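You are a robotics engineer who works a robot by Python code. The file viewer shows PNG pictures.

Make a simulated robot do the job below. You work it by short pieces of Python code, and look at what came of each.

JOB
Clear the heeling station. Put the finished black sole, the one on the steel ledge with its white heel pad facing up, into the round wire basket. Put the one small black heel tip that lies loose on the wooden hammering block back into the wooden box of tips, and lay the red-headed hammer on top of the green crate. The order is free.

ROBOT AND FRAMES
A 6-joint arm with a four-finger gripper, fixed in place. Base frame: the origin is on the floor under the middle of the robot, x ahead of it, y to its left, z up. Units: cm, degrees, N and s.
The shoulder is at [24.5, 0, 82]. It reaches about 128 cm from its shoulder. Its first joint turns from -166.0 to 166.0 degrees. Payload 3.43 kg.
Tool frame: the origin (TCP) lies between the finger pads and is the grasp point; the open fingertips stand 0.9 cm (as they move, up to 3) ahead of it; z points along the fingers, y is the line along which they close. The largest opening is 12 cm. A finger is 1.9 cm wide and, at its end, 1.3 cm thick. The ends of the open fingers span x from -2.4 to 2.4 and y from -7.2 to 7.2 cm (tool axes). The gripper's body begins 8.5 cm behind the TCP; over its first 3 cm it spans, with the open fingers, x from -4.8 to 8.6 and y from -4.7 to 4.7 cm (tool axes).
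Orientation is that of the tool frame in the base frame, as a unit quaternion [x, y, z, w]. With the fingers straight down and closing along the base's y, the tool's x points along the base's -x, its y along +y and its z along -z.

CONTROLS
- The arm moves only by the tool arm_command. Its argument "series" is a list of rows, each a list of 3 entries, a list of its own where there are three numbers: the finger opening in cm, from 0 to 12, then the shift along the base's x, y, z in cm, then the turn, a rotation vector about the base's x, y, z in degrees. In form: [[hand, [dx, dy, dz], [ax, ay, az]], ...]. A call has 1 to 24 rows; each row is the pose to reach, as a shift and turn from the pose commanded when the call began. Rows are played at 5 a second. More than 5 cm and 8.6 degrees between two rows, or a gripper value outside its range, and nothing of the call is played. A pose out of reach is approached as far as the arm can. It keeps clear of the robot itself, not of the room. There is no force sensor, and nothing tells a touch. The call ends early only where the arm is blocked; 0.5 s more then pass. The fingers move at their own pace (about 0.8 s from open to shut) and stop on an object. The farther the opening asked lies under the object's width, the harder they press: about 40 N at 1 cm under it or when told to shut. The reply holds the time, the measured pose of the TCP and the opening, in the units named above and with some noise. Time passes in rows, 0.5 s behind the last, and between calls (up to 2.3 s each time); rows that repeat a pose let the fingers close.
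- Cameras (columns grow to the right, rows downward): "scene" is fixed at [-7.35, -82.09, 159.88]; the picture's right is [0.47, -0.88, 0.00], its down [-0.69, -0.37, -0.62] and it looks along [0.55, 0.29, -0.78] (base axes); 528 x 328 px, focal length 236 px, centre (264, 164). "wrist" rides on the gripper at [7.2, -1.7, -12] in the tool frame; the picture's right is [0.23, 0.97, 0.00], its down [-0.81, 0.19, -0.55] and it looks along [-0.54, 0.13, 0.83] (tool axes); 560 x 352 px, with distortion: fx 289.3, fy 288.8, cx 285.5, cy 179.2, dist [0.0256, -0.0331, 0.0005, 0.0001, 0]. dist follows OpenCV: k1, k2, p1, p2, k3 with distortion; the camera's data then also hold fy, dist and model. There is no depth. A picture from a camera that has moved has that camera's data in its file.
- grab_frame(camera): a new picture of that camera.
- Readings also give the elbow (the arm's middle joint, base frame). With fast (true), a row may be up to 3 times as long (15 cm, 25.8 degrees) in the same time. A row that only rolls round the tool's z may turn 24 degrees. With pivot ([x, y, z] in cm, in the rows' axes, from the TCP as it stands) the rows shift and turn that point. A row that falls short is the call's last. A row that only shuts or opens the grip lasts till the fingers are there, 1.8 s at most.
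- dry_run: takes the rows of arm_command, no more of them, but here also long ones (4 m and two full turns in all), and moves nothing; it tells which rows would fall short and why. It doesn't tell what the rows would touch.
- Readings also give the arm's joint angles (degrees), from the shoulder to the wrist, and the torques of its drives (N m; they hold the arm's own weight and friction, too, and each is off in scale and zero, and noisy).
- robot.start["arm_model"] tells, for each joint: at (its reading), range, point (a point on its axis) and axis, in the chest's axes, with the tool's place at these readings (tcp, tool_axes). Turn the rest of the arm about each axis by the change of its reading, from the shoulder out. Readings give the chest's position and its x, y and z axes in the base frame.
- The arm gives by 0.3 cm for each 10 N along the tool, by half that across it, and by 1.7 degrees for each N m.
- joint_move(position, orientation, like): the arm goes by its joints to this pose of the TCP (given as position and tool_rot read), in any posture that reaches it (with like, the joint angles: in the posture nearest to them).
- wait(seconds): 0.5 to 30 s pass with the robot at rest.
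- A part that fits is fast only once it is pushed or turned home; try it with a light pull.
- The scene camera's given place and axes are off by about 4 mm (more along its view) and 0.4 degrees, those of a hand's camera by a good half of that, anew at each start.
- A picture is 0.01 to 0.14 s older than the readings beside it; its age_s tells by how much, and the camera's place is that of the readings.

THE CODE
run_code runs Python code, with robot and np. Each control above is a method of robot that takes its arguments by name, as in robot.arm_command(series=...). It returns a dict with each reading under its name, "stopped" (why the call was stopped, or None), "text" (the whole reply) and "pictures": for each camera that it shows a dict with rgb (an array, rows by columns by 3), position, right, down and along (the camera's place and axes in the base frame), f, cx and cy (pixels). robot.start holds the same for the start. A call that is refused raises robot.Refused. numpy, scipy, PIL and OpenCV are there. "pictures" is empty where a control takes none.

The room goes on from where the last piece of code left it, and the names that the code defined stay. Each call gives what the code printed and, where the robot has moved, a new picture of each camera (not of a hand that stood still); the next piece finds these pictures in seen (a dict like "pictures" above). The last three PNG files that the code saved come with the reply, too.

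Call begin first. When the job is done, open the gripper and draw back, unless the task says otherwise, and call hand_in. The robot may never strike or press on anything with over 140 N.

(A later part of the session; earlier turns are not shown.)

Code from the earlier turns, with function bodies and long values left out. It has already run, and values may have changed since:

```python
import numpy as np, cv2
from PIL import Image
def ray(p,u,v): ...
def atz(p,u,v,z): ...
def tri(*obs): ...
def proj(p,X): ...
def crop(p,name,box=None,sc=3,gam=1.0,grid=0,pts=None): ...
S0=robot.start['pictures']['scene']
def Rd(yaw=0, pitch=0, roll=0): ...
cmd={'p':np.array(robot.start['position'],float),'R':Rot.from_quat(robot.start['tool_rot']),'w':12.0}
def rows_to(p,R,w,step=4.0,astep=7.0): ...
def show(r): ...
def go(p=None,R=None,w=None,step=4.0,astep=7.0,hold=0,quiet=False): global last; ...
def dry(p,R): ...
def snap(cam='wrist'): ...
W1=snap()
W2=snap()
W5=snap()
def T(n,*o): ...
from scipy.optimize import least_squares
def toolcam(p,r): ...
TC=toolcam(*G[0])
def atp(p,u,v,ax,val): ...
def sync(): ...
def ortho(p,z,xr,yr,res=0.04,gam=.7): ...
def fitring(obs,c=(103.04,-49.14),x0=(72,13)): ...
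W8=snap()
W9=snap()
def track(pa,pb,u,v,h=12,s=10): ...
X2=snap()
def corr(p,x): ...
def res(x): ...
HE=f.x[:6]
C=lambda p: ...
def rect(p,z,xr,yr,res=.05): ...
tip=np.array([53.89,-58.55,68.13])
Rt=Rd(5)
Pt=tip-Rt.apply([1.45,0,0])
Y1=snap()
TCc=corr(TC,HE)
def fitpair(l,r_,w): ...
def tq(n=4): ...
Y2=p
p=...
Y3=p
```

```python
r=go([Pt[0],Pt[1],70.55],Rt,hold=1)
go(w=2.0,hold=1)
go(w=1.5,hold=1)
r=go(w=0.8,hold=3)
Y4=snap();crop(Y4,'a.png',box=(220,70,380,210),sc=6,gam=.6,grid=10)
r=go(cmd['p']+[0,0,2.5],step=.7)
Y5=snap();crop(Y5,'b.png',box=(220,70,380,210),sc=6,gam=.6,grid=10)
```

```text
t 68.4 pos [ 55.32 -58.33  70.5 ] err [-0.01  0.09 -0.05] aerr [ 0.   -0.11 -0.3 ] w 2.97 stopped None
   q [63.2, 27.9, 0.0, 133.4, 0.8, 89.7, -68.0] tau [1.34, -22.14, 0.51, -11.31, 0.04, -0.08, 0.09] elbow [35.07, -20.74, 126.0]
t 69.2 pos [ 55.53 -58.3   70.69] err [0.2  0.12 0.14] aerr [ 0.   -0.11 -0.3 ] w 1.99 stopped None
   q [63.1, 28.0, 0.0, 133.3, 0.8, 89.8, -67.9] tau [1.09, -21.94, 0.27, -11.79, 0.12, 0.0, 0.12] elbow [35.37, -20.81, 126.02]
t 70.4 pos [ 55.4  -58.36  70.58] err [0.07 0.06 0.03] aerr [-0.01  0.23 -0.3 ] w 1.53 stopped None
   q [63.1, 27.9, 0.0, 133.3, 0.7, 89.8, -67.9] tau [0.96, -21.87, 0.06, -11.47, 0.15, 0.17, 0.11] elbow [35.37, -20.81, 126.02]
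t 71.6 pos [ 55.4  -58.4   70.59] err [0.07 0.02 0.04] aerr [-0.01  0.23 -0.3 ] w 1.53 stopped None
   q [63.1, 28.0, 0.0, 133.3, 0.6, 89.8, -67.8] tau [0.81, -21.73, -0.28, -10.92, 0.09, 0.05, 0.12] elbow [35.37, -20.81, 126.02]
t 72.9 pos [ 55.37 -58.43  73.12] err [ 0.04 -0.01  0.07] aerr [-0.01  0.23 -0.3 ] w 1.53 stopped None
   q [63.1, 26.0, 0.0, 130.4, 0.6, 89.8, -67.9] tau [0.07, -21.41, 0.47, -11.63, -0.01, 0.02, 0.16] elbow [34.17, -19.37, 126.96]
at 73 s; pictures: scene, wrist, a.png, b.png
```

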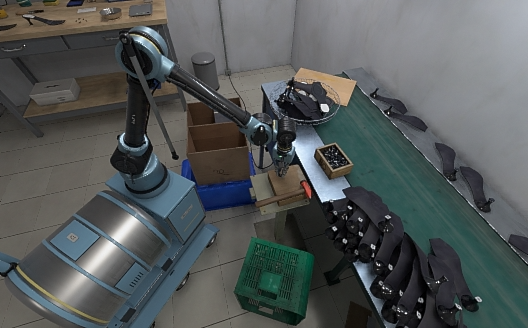

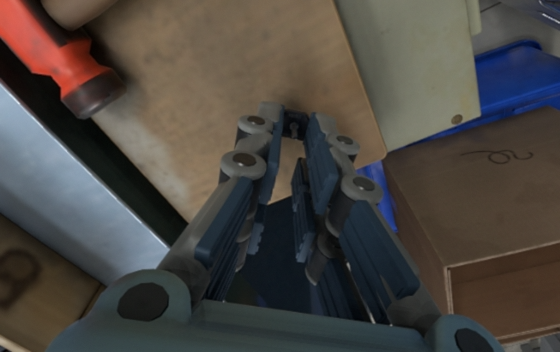

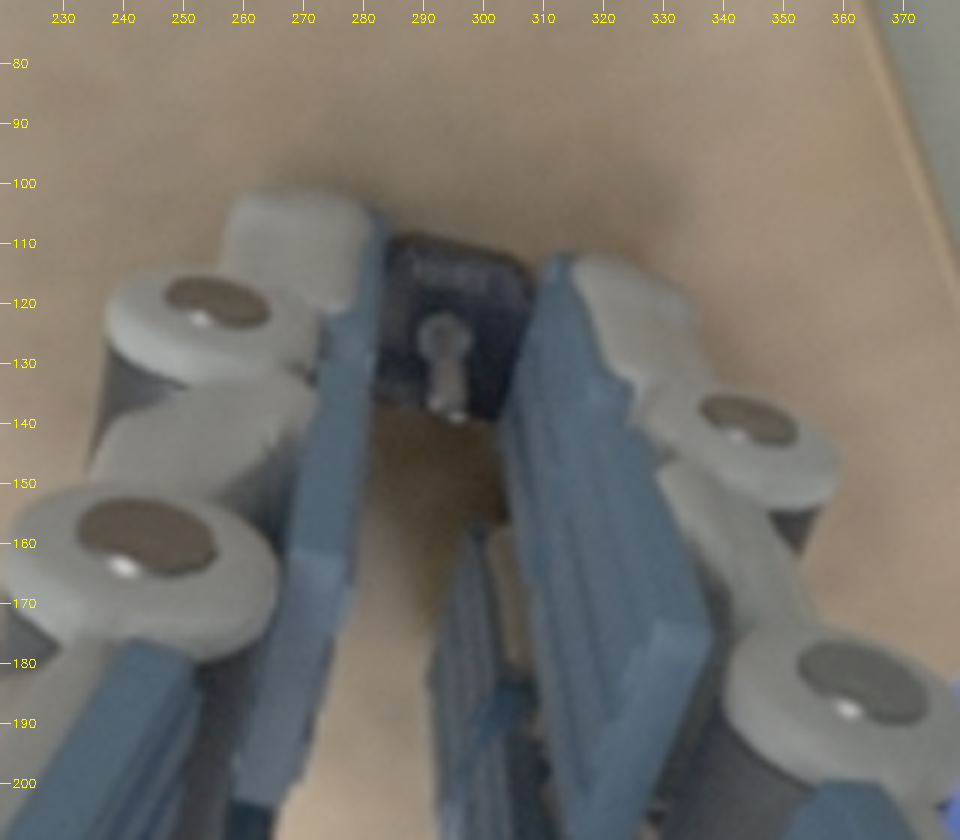

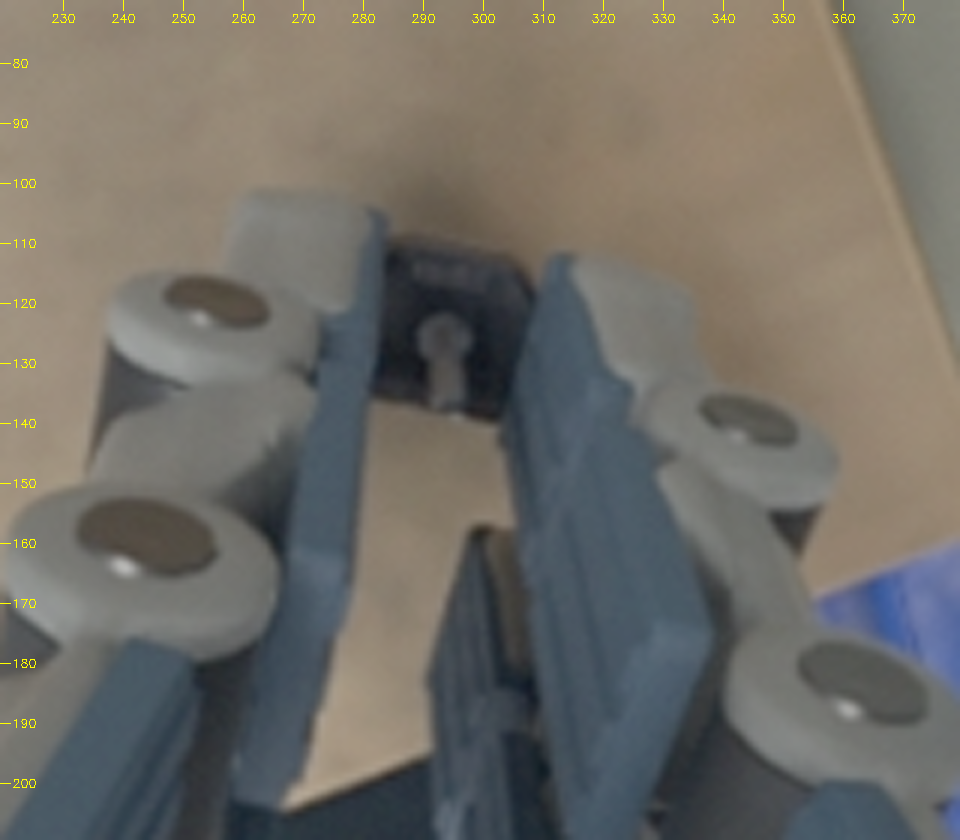

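```python
T('pin a',(C(W5),201,44),(C(W8),98,83),(C(W9),38.5,132))
T('pin a end',(C(W5),201,54),(C(W8),98.5,92),(C(W9),38.5,145))
T('pin b end',(C(W5),217.5,79),(C(W8),134,96.5)) 
for z in np.arange(72,77.1,.5):
    ims=[rect(C(p),z,(69,75),(-80,-74)) for p in (W5,W8,W9)]
    M=np.corrcoef([i.ravel() for i in ims]);print('%.1f %.3f'%(z,(M.sum()-3)/6))
go([Pt[0],Pt[1],85],step=2.5)
Rb=Rd(-40);Pb=np.array([71.8,-77.2,85])-Rb.apply([1.0,0,0])
go(Pb,Rb,step=2.5,astep=5)
Y6=snap();crop(Y6,'a.png',sc=3,gam=.7,grid=20)
```

```text
pin a [ 70.4  -83.3   75.84] [0.08 0.12 0.04]
pin a end [ 71.21 -82.94  77.27] [0.05 0.1  0.06]
pin b end [ 73.63 -80.69  76.63] [0.31 0.31]
72.0 0.034
72.5 0.014
73.0 0.037
73.5 0.054
74.0 0.092
74.5 0.303
75.0 0.449
75.5 0.298
76.0 0.119
76.5 0.027
77.0 -0.018
t 74.3 pos [ 55.52 -58.28  85.12] err [0.19 0.14 0.12] aerr [-0.01  0.23 -0.3 ] w 1.53 stopped None
   q [63.2, 18.3, 0.0, 115.7, 0.6, 89.8, -67.9] tau [1.19, -20.16, 0.18, -14.52, 0.02, 0.28, 0.11] elbow [31.57, -13.86, 129.35]
t 77.0 pos [ 72.56 -77.84  85.18] err [-0.01  0.    0.18] aerr [-0.12 -0.32 -0.13] w 1.53 stopped None
   q [59.2, 47.6, 0.0, 96.8, 0.9, 89.4, -19.0] tau [0.22, -31.67, 0.05, -14.7, 0.02, -0.01, 0.11] elbow [43.09, -31.33, 115.43]
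at 77 s; pictures: scene, wrist, a.png
```

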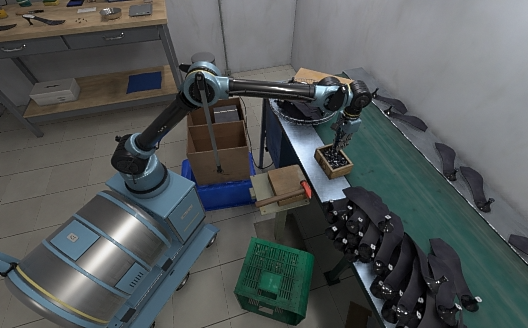

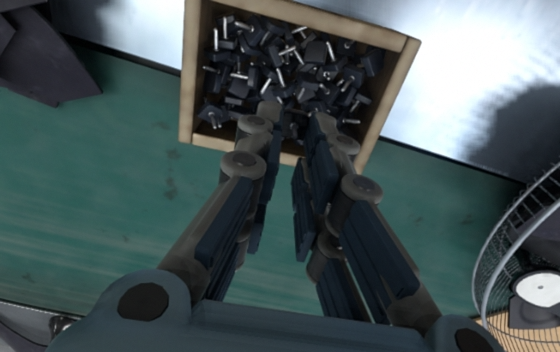

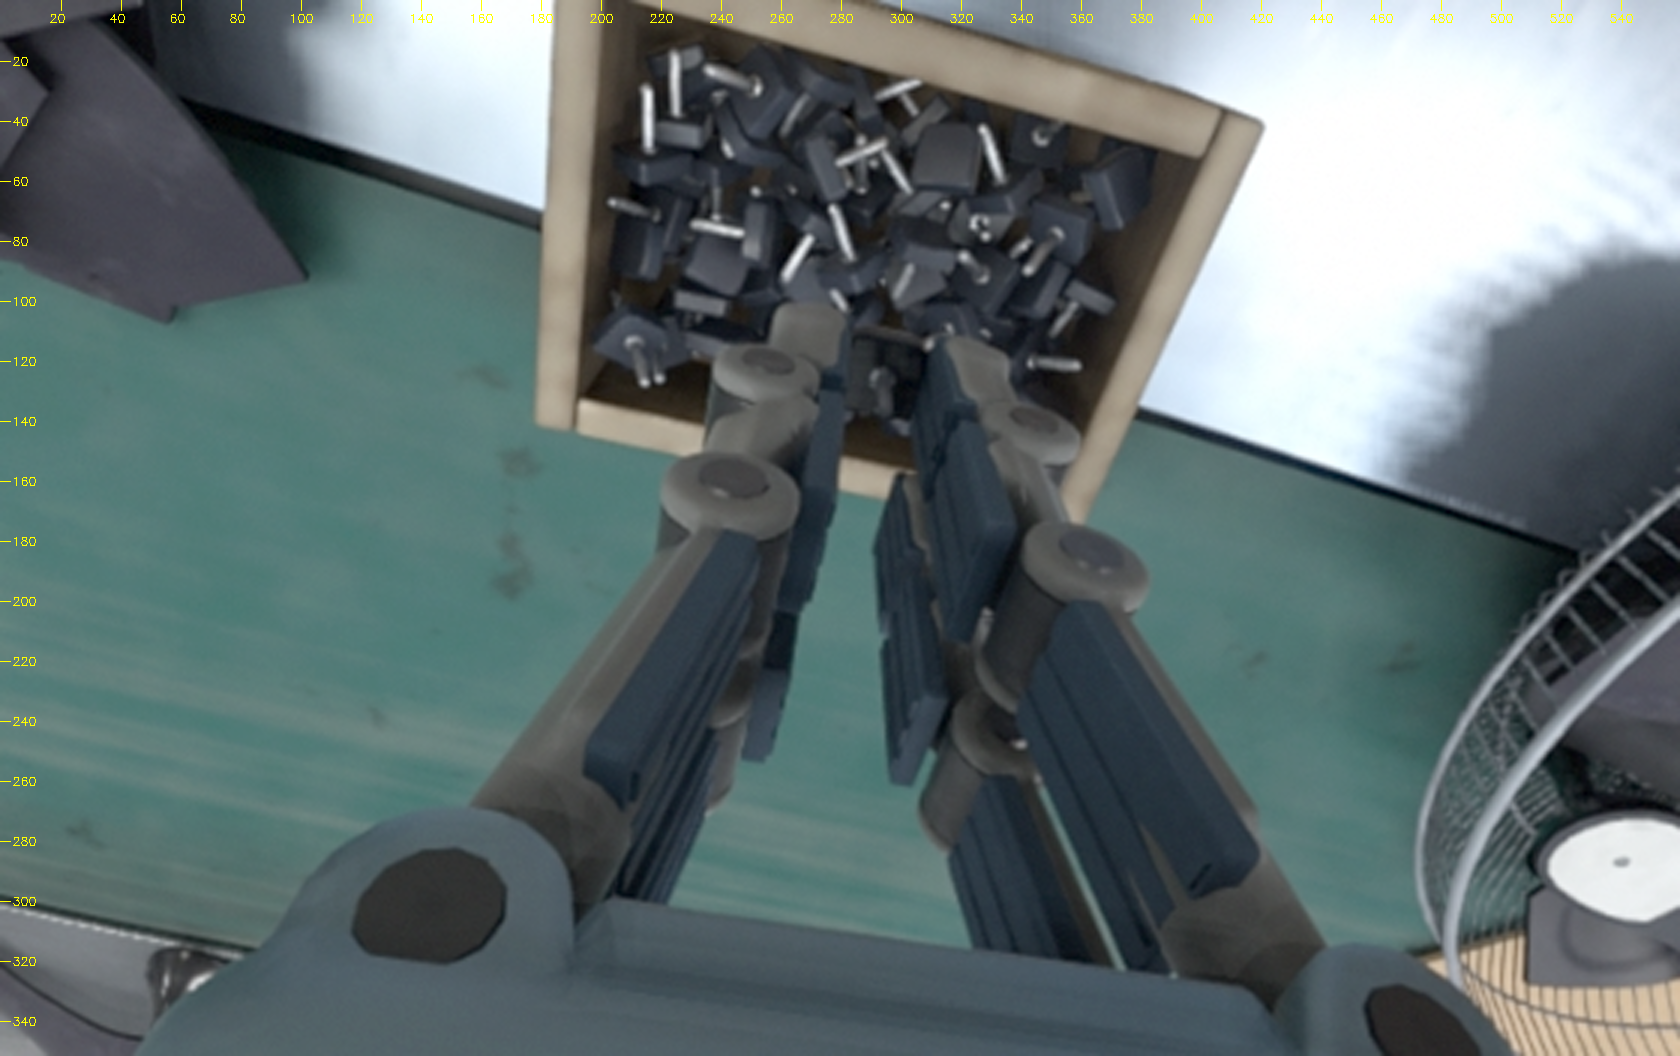

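```python
go([Pb[0],Pb[1],80.5],step=1.5)
go([Pb[0],Pb[1],79.7],step=.5)
go([Pb[0],Pb[1],79.1],step=.4)
Y7=snap();crop(Y7,'a.png',box=(150,20,450,250),sc=4,gam=.55,grid=20)
```

```text
t 78.0 pos [ 72.44 -77.9   80.54] err [-0.13 -0.06  0.04] aerr [-0.05 -0.47 -0.24] w 1.53 stopped None
   q [59.2, 48.6, 0.0, 101.9, 1.0, 89.3, -19.0] tau [0.94, -31.87, 0.03, -14.59, 0.16, 0.01, 0.2] elbow [43.73, -32.19, 114.9]
t 78.6 pos [ 72.53 -77.9   79.91] err [-0.04 -0.06  0.21] aerr [-0.05 -0.47 -0.24] w 1.53 stopped None
   q [59.2, 48.9, 0.0, 102.6, 1.0, 89.3, -19.0] tau [0.8, -31.66, -0.07, -14.55, 0.16, 0.21, 0.09] elbow [43.73, -32.18, 114.52]
t 79.4 pos [ 72.58 -77.78  79.18] err [0.01 0.06 0.08] aerr [-0.05 -0.47 -0.24] w 1.53 stopped None
   q [59.1, 49.1, 0.0, 103.3, 1.0, 89.3, -18.9] tau [1.03, -31.89, -0.01, -14.0, 0.22, -0.05, 0.15] elbow [43.59, -32.45, 114.98]
at 79 s; pictures: scene, wrist, a.png
```

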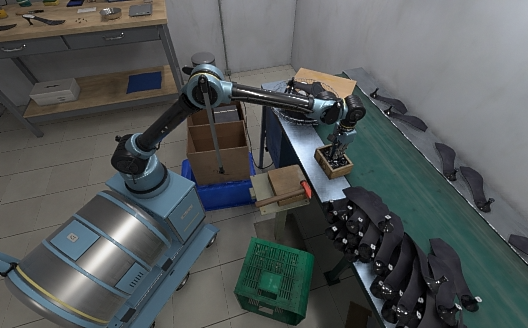

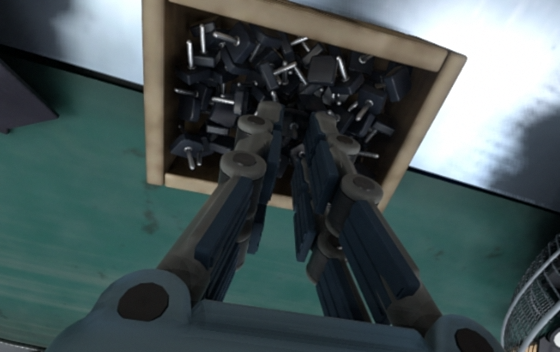

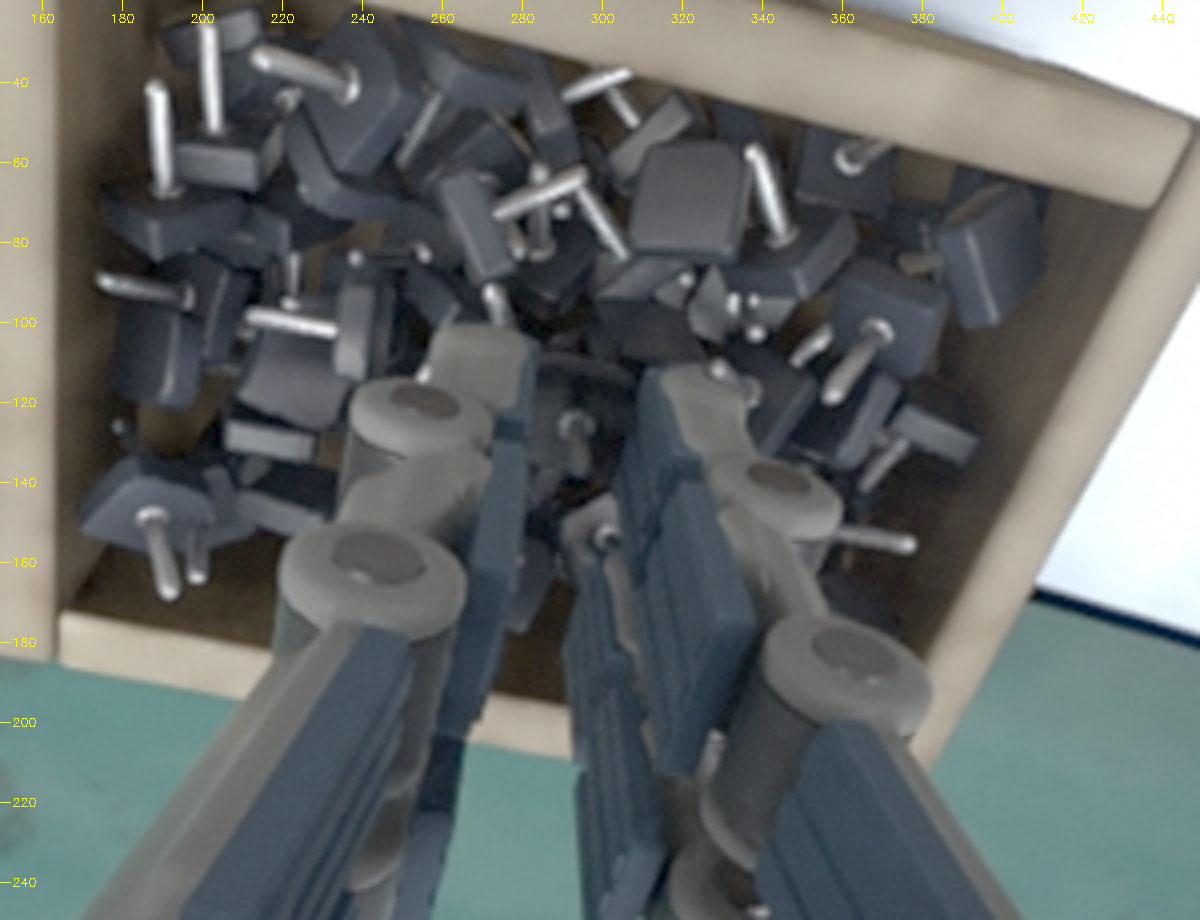

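```python
go(w=2.8,hold=4)
Y8=snap();crop(Y8,'a.png',box=(150,20,450,250),sc=4,gam=.55,grid=20)
go([Pb[0],Pb[1],85],step=1.5)
go(w=7,hold=2)
Y9=snap()
crop(Y6,'t.png',box=(170,0,430,180),sc=3,gam=.55);a=np.array(Image.open('t.png'))
crop(Y9,'t.png',box=(170,0,430,180),sc=3,gam=.55);b=np.array(Image.open('t.png'))
Image.fromarray(np.hstack([a,b])).save('t.png')
```

```text
t 80.7 pos [ 72.53 -77.74  79.17] err [-0.04  0.1   0.07] aerr [ 0.1  -0.4  -0.13] w 2.79 stopped None
   q [59.1, 49.0, 0.0, 103.3, 1.0, 89.4, -18.9] tau [0.72, -31.93, 0.59, -14.35, 0.02, 0.14, 0.07] elbow [43.66, -32.05, 114.49]
t 82.0 pos [ 72.55 -77.84  85.09] err [-0.02  0.    0.09] aerr [ 0.1  -0.4  -0.13] w 2.79 stopped None
   q [59.2, 47.6, 0.0, 96.8, 0.9, 89.4, -19.0] tau [1.11, -31.8, -0.69, -15.38, 0.24, -0.14, -0.01] elbow [43.33, -31.64, 115.46]
t 82.9 pos [ 72.6  -77.8   85.09] err [0.03 0.04 0.09] aerr [ 0.14 -0.29 -0.13] w 6.95 stopped None
   q [59.1, 47.6, 0.0, 96.8, 0.9, 89.4, -18.9] tau [1.07, -31.96, 0.13, -15.02, 0.15, 0.09, 0.13] elbow [43.33, -31.64, 115.46]
at 83 s; pictures: scene, wrist, a.png, t.png
```

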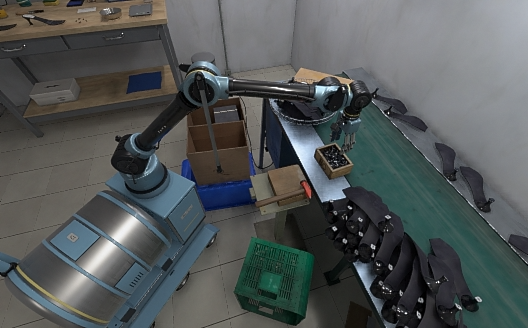

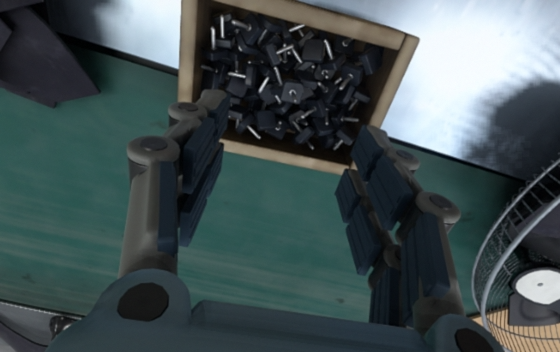

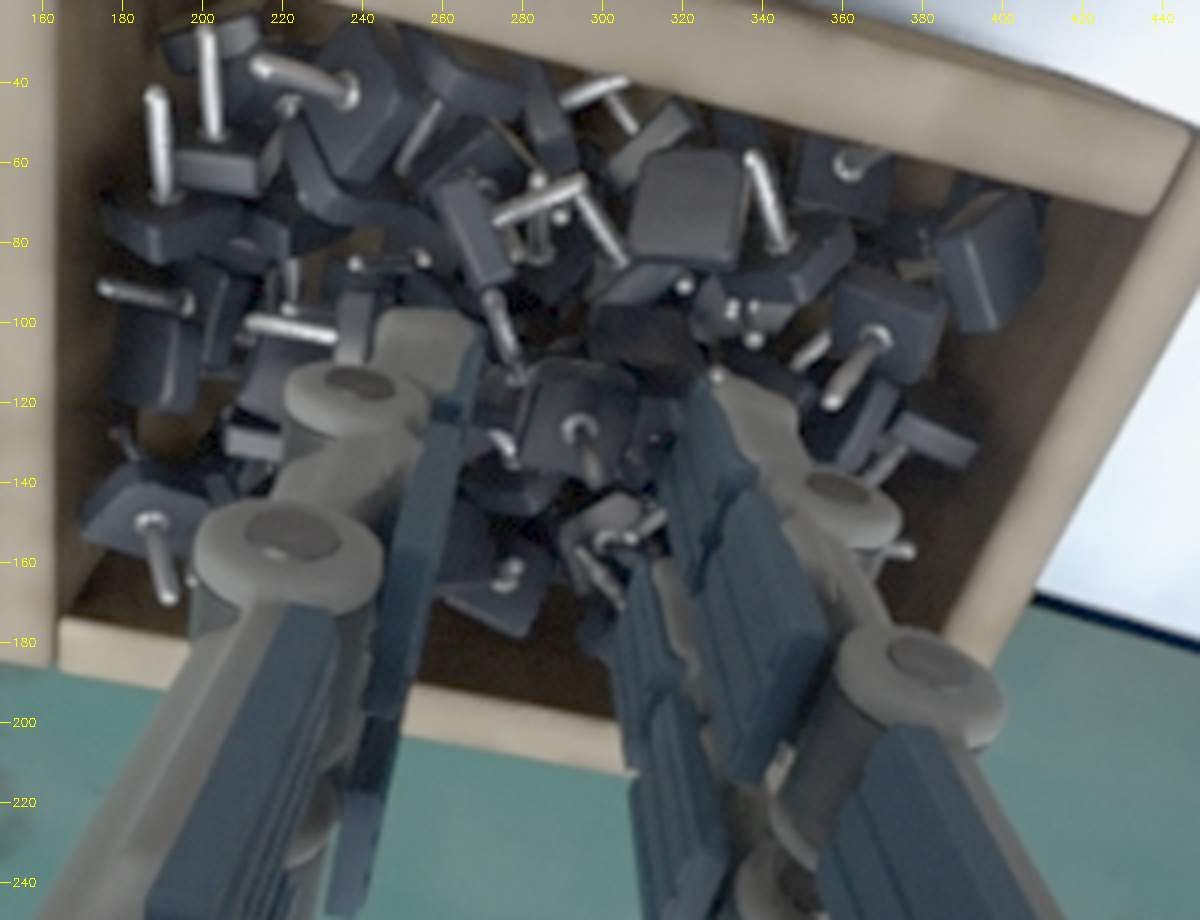

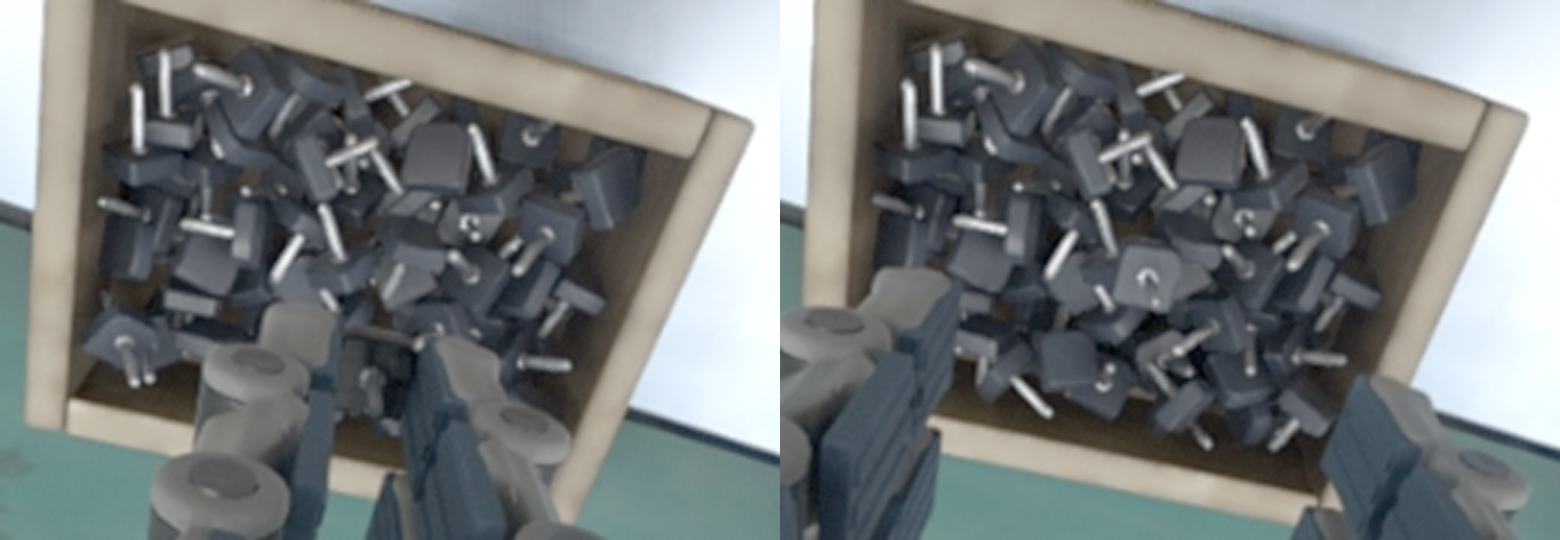

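```python
go([66,-72,86],Rd(-40),w=10);Z1=snap()
go([71,-72,86],Rd(-90),w=10);Z2=snap()
tp=T('tip',(C(Y8),294.5,127),(C(Y9),292.5,92.5))
crop(Z1,'a.png',box=(150,40,420,260),sc=4,gam=.55,grid=20,pts=proj(C(Z1),tp))
crop(Z2,'b.png',box=(150,40,420,260),sc=4,gam=.55,grid=20,pts=proj(C(Z2),tp))
T('rim c1',(C(W2),212.5,125),(C(W5),318.5,89.5),(C(Y6),421,41.5))
T('rim c3',(C(W2),68.5,88),(C(W5),171.5,44),(C(Y6),178,141))
```

```text
t 83.9 pos [ 65.93 -71.89  85.98] err [-0.07  0.11 -0.02] aerr [-0.16 -0.43 -0.13] w 9.96 stopped None
   q [61.1, 36.1, 0.0, 104.5, 0.9, 89.2, -20.9] tau [0.47, -27.44, -0.3, -14.35, 0.15, 0.09, 0.17] elbow [39.01, -25.73, 122.2]
t 86.1 pos [ 70.93 -72.    86.01] err [-0.07  0.    0.01] aerr [-0.32 -0.32 -0.4 ] w 9.96 stopped None
   q [58.0, 39.3, 0.0, 102.2, 0.8, 89.2, 32.4] tau [0.38, -28.6, -0.12, -14.93, 0.17, 0.07, 0.19] elbow [41.13, -26.74, 120.45]
tip [ 71.75 -76.92  76.1 ] [0.03 0.03]
rim c1 [ 72.23 -68.08  76.52] [0.15 0.04 0.11]
rim c3 [ 70.99 -86.45  76.89] [0.11 0.06 0.13]
at 86 s; pictures: scene, wrist, a.png, b.png
```

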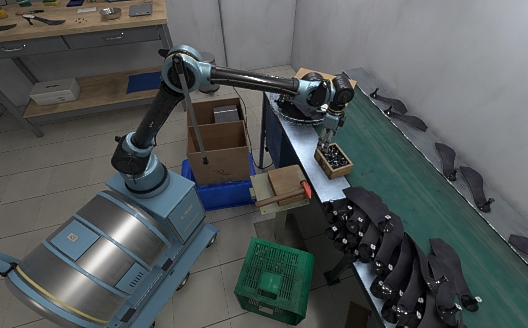

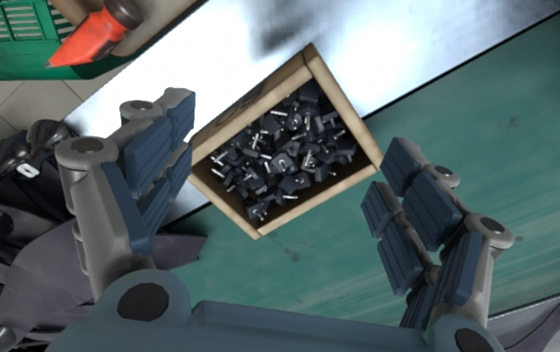

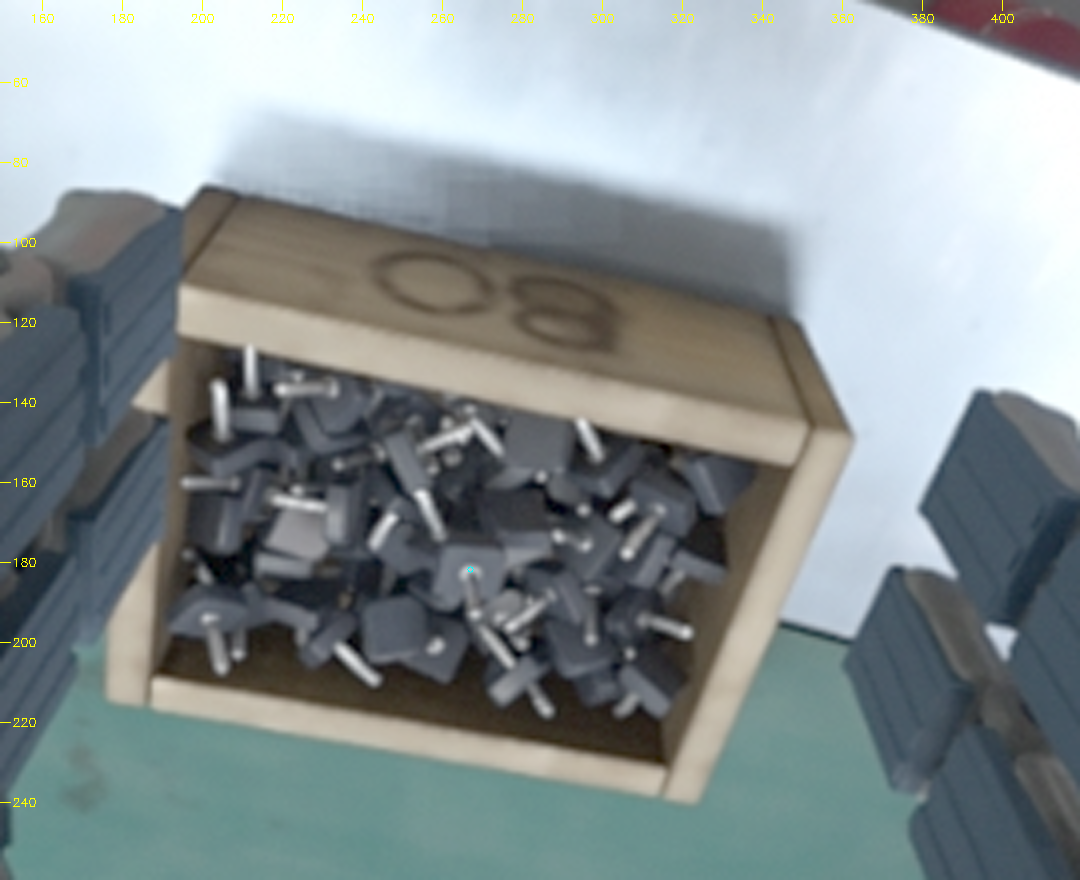

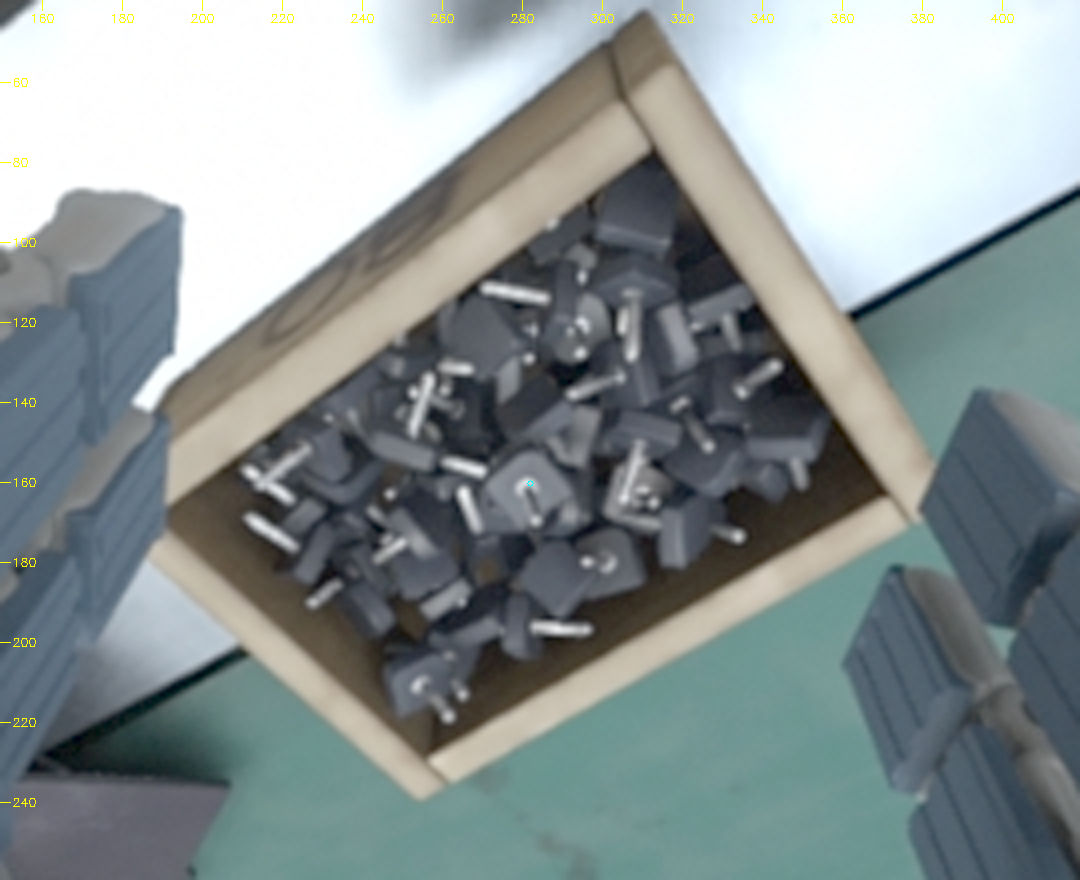

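```python
go([62,-70,92],Rd(-45),w=12)
go([44,-63.5,88],Rd(-45));H1=snap();crop(H1,'a.png',sc=3,gam=.8,grid=20)
go([38,-58,86],Rd(-45));H2=snap();crop(H2,'b.png',sc=3,gam=.8,grid=20)
go([20,-60,86],Rd(-60));H3=snap();crop(H3,'c.png',sc=3,gam=.8,grid=20)
```

```text
t 87.9 pos [ 61.97 -69.97  92.08] err [-0.03  0.03  0.08] aerr [ 0.02 -0.26  0.08] w 11.95 stopped None
   q [63.0, 30.3, 0.0, 100.1, 1.0, 89.7, -17.9] tau [0.56, -25.13, 0.25, -15.34, 0.06, 0.19, 0.14] elbow [35.74, -22.29, 124.89]
t 89.5 pos [ 44.07 -63.44  87.98] err [ 0.07  0.06 -0.02] aerr [ 0.12 -0.3  -0.18] w 11.95 stopped None
   q [74.2, 17.5, 0.0, 112.1, 1.1, 89.9, -29.0] tau [0.93, -20.18, -0.17, -14.17, 0.06, 0.11, -0.02] elbow [28.54, -14.45, 129.54]
t 90.4 pos [ 38.04 -57.91  86.14] err [0.04 0.09 0.14] aerr [ 0.08 -0.41 -0.18] w 11.95 stopped None
   q [78.3, 11.3, 0.0, 116.9, 1.1, 89.8, -33.1] tau [0.71, -16.37, 0.25, -13.9, 0.06, 0.09, 0.06] elbow [26.34, -9.41, 131.06]
t 92.5 pos [ 20.11 -60.08  86.08] err [ 0.11 -0.08  0.08] aerr [ 0.04 -0.16 -0.26] w 11.95 stopped None
   q [95.7, 12.7, 0.0, 116.9, 0.8, 90.1, -35.4] tau [0.72, -17.33, -0.11, -13.54, 0.11, 0.2, 0.15] elbow [23.57, -10.76, 130.53]
at 93 s; pictures: scene, wrist, a.png, b.png, c.png
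```

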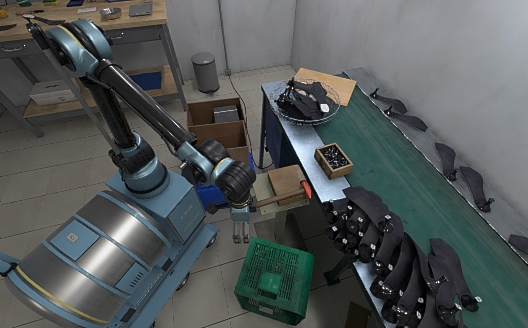

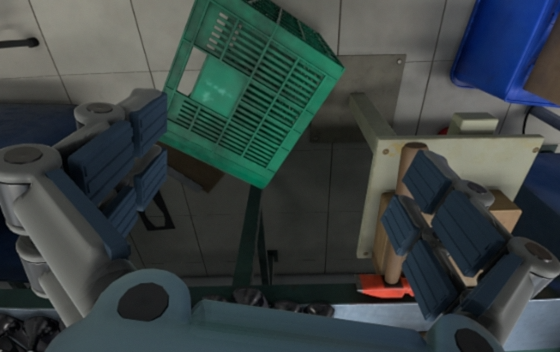

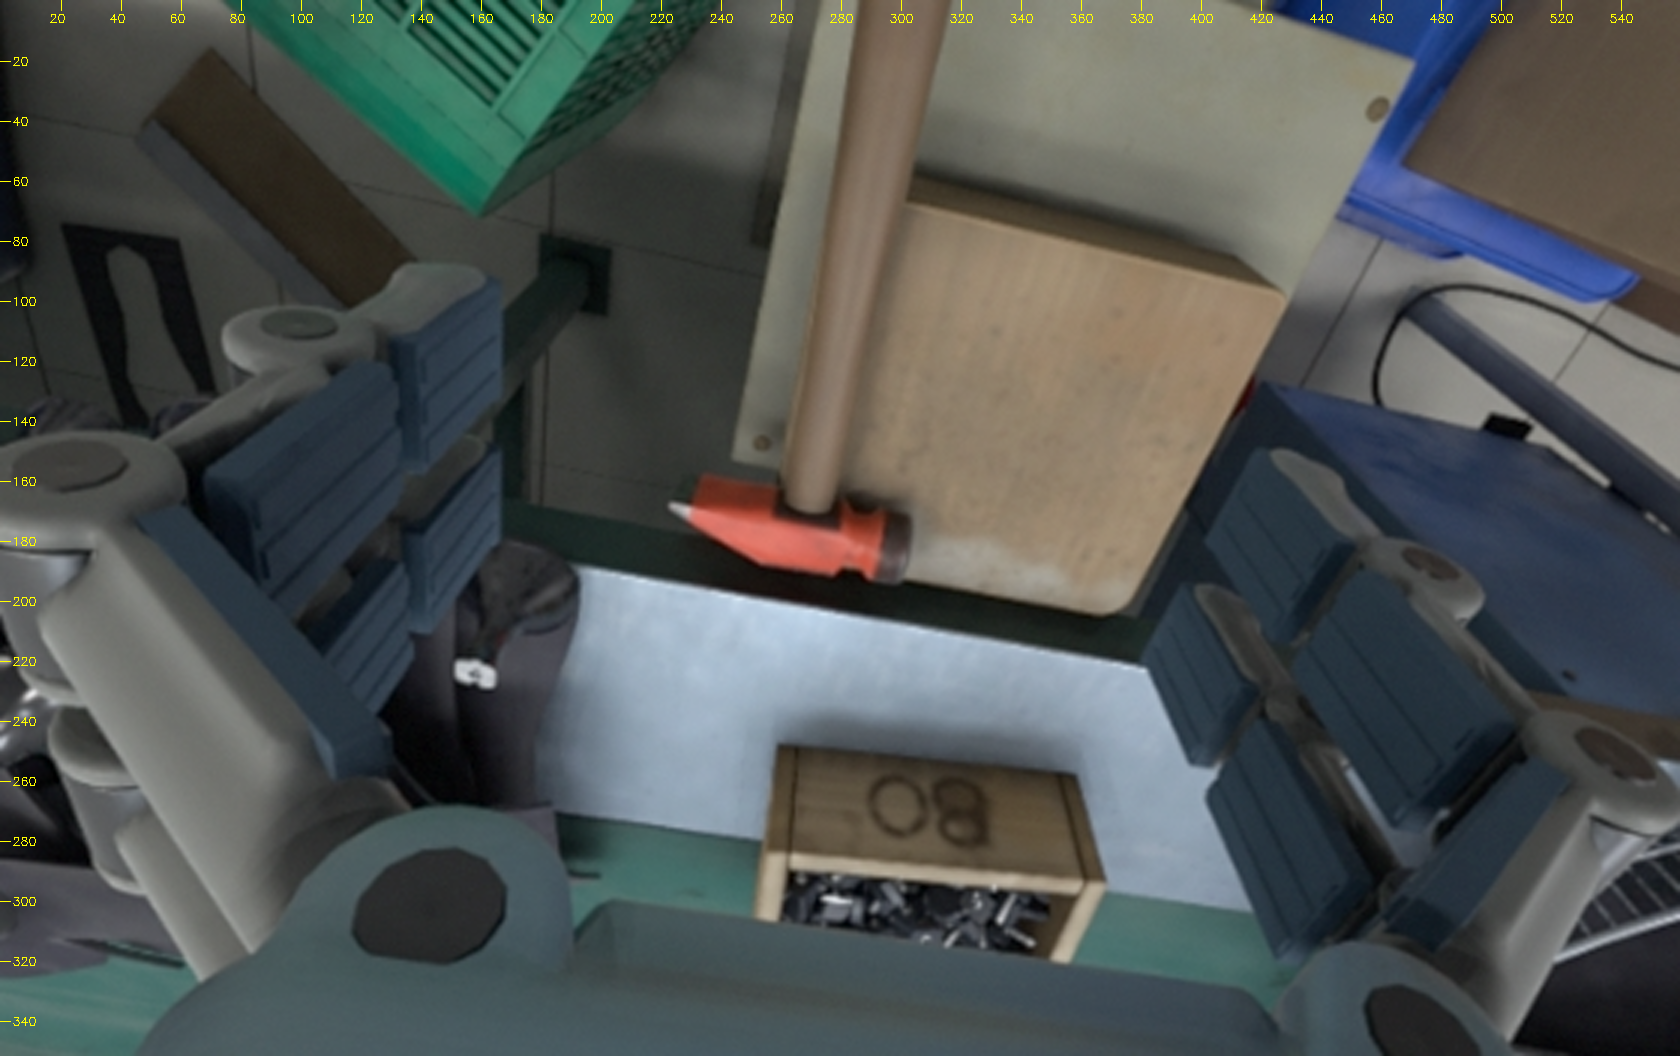

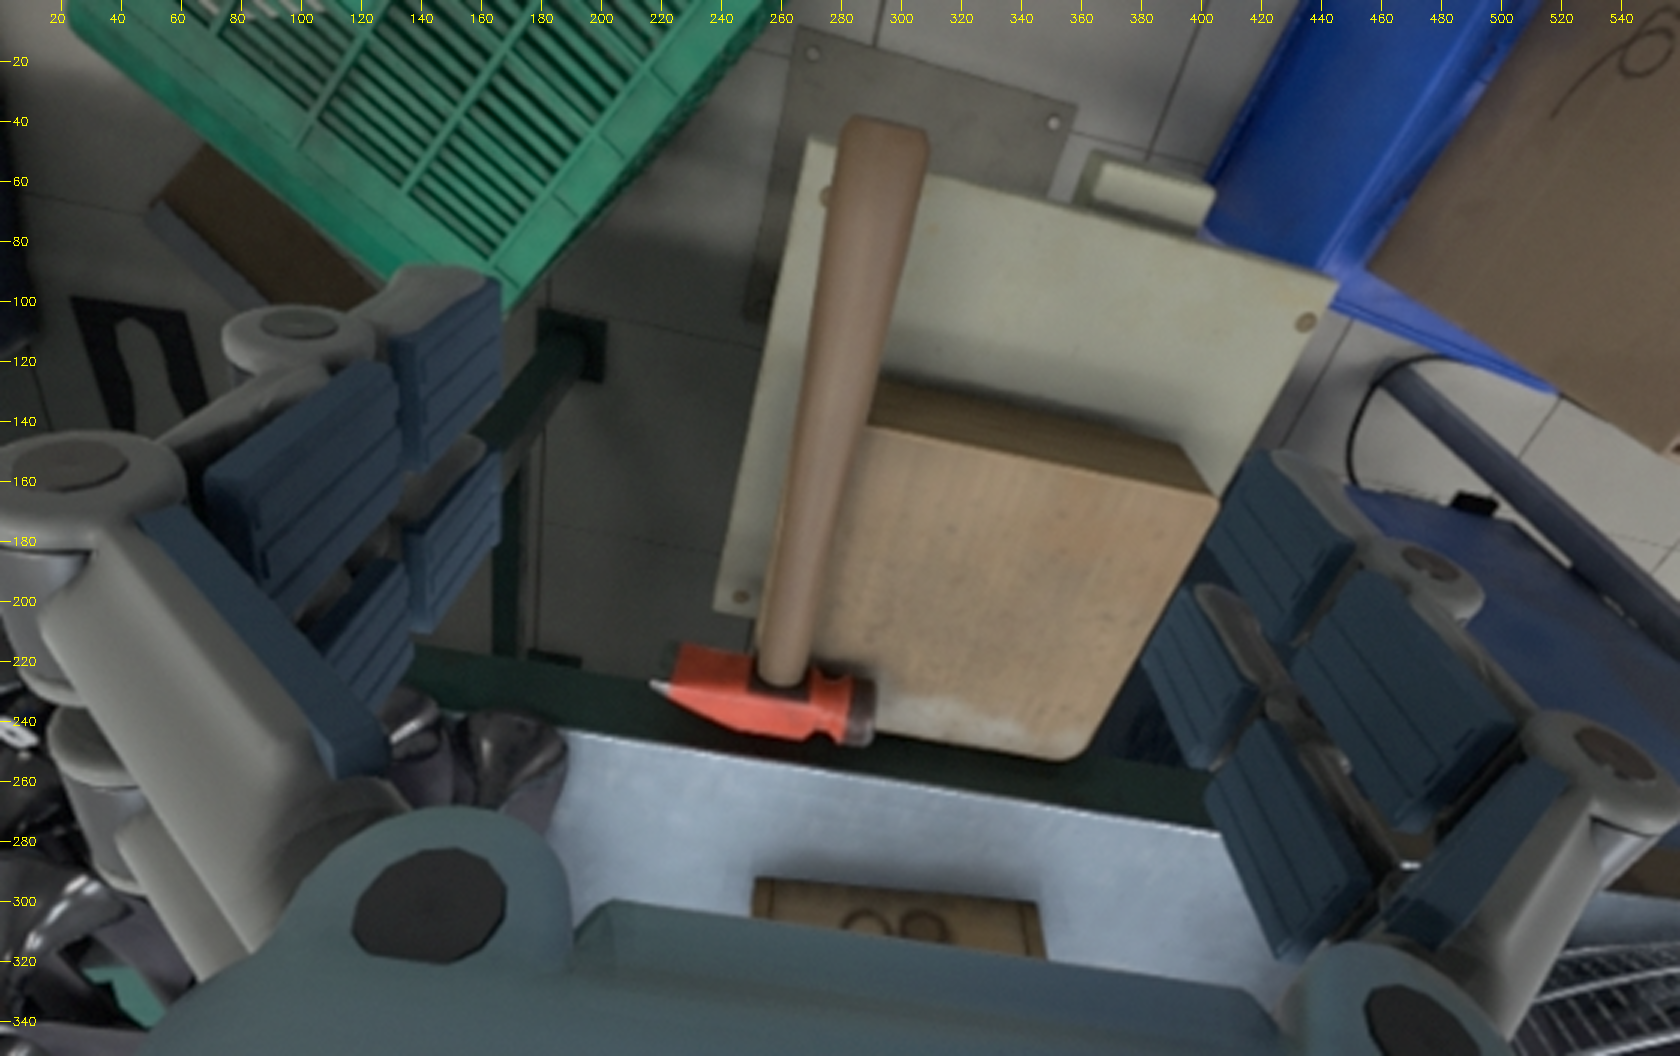

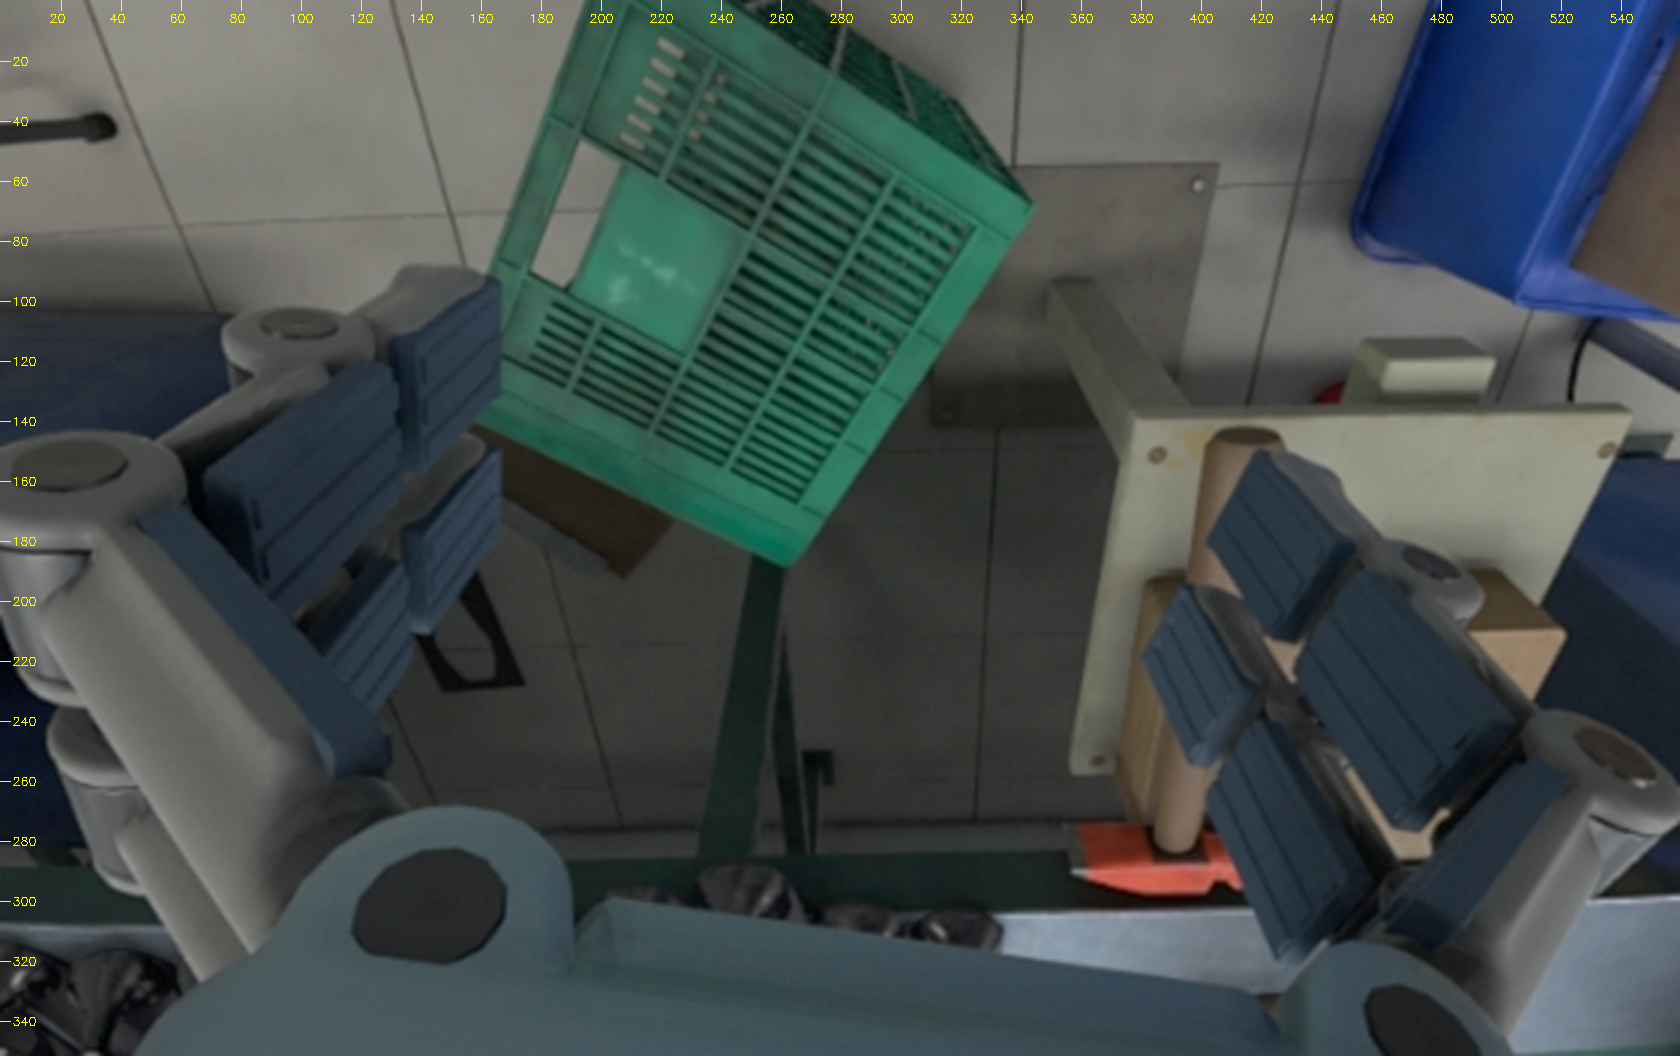

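```python
go([14,-72,80],Rd(-10));H4=snap();crop(H4,'a.png',sc=3,gam=.8,grid=20)
c1=T('crate far',(C(H1),160,71.5),(C(H3),263,189),(S0,314,255))
c2=T('crate right',(C(H3),344,68),(S0,252,237))
T('peen top',(C(H1),223,168.5),(C(H2),216.5,227.3),(C(H3),356.5,290),(C(X2),63.5,16),(C(W1),160.5,46.5))
T('neck top',(C(H1),269,171),(C(H2),259.5,228),(C(H3),391,284))
T('block corner',(C(H1),428,98),(C(H2),406,165.5),(C(H3),522,211))
for nm,o in (('end L',[(C(H2),280,40),(C(H3),405,145)]),('end R',[(C(H2),309,45),(C(H3),426,145)])):T(nm,*o)
Image.fromarray(np.hstack([ortho(C(p),69.2,(32,58),(-78,-50),res=.035) for p in (H1,H2)])).save('b.png')
```

```text
t 94.5 pos [ 14.19 -72.05  80.02] err [ 0.19 -0.05  0.02] aerr [ 0.33 -0.14 -0.1 ] w 11.95 stopped None
   q [99.4, 29.1, 0.0, 118.3, 0.9, 90.5, -89.2] tau [0.41, -24.36, 0.08, -13.87, 0.09, 0.09, 0.14] elbow [20.45, -23.71, 125.64]
crate far [ 36.6  -85.89  44.45] [0.07 0.43 0.36]
crate right [ 29.27 -56.06  47.31] [0.24 0.24]
peen top [ 49.04 -75.28  70.26] [0.12 0.09 0.07 0.14 0.11]
neck top [ 52.76 -71.19  69.42] [0.03 0.15 0.15]
block corner [ 54.9  -51.13  67.8 ] [0.13 0.17 0.09]
end L [ 34.89 -56.33  68.35] [0.15 0.15]
end R [ 36.74 -54.49  68.15] [0.08 0.08]
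at 95 s; pictures: scene, wrist, a.png, b.png
```

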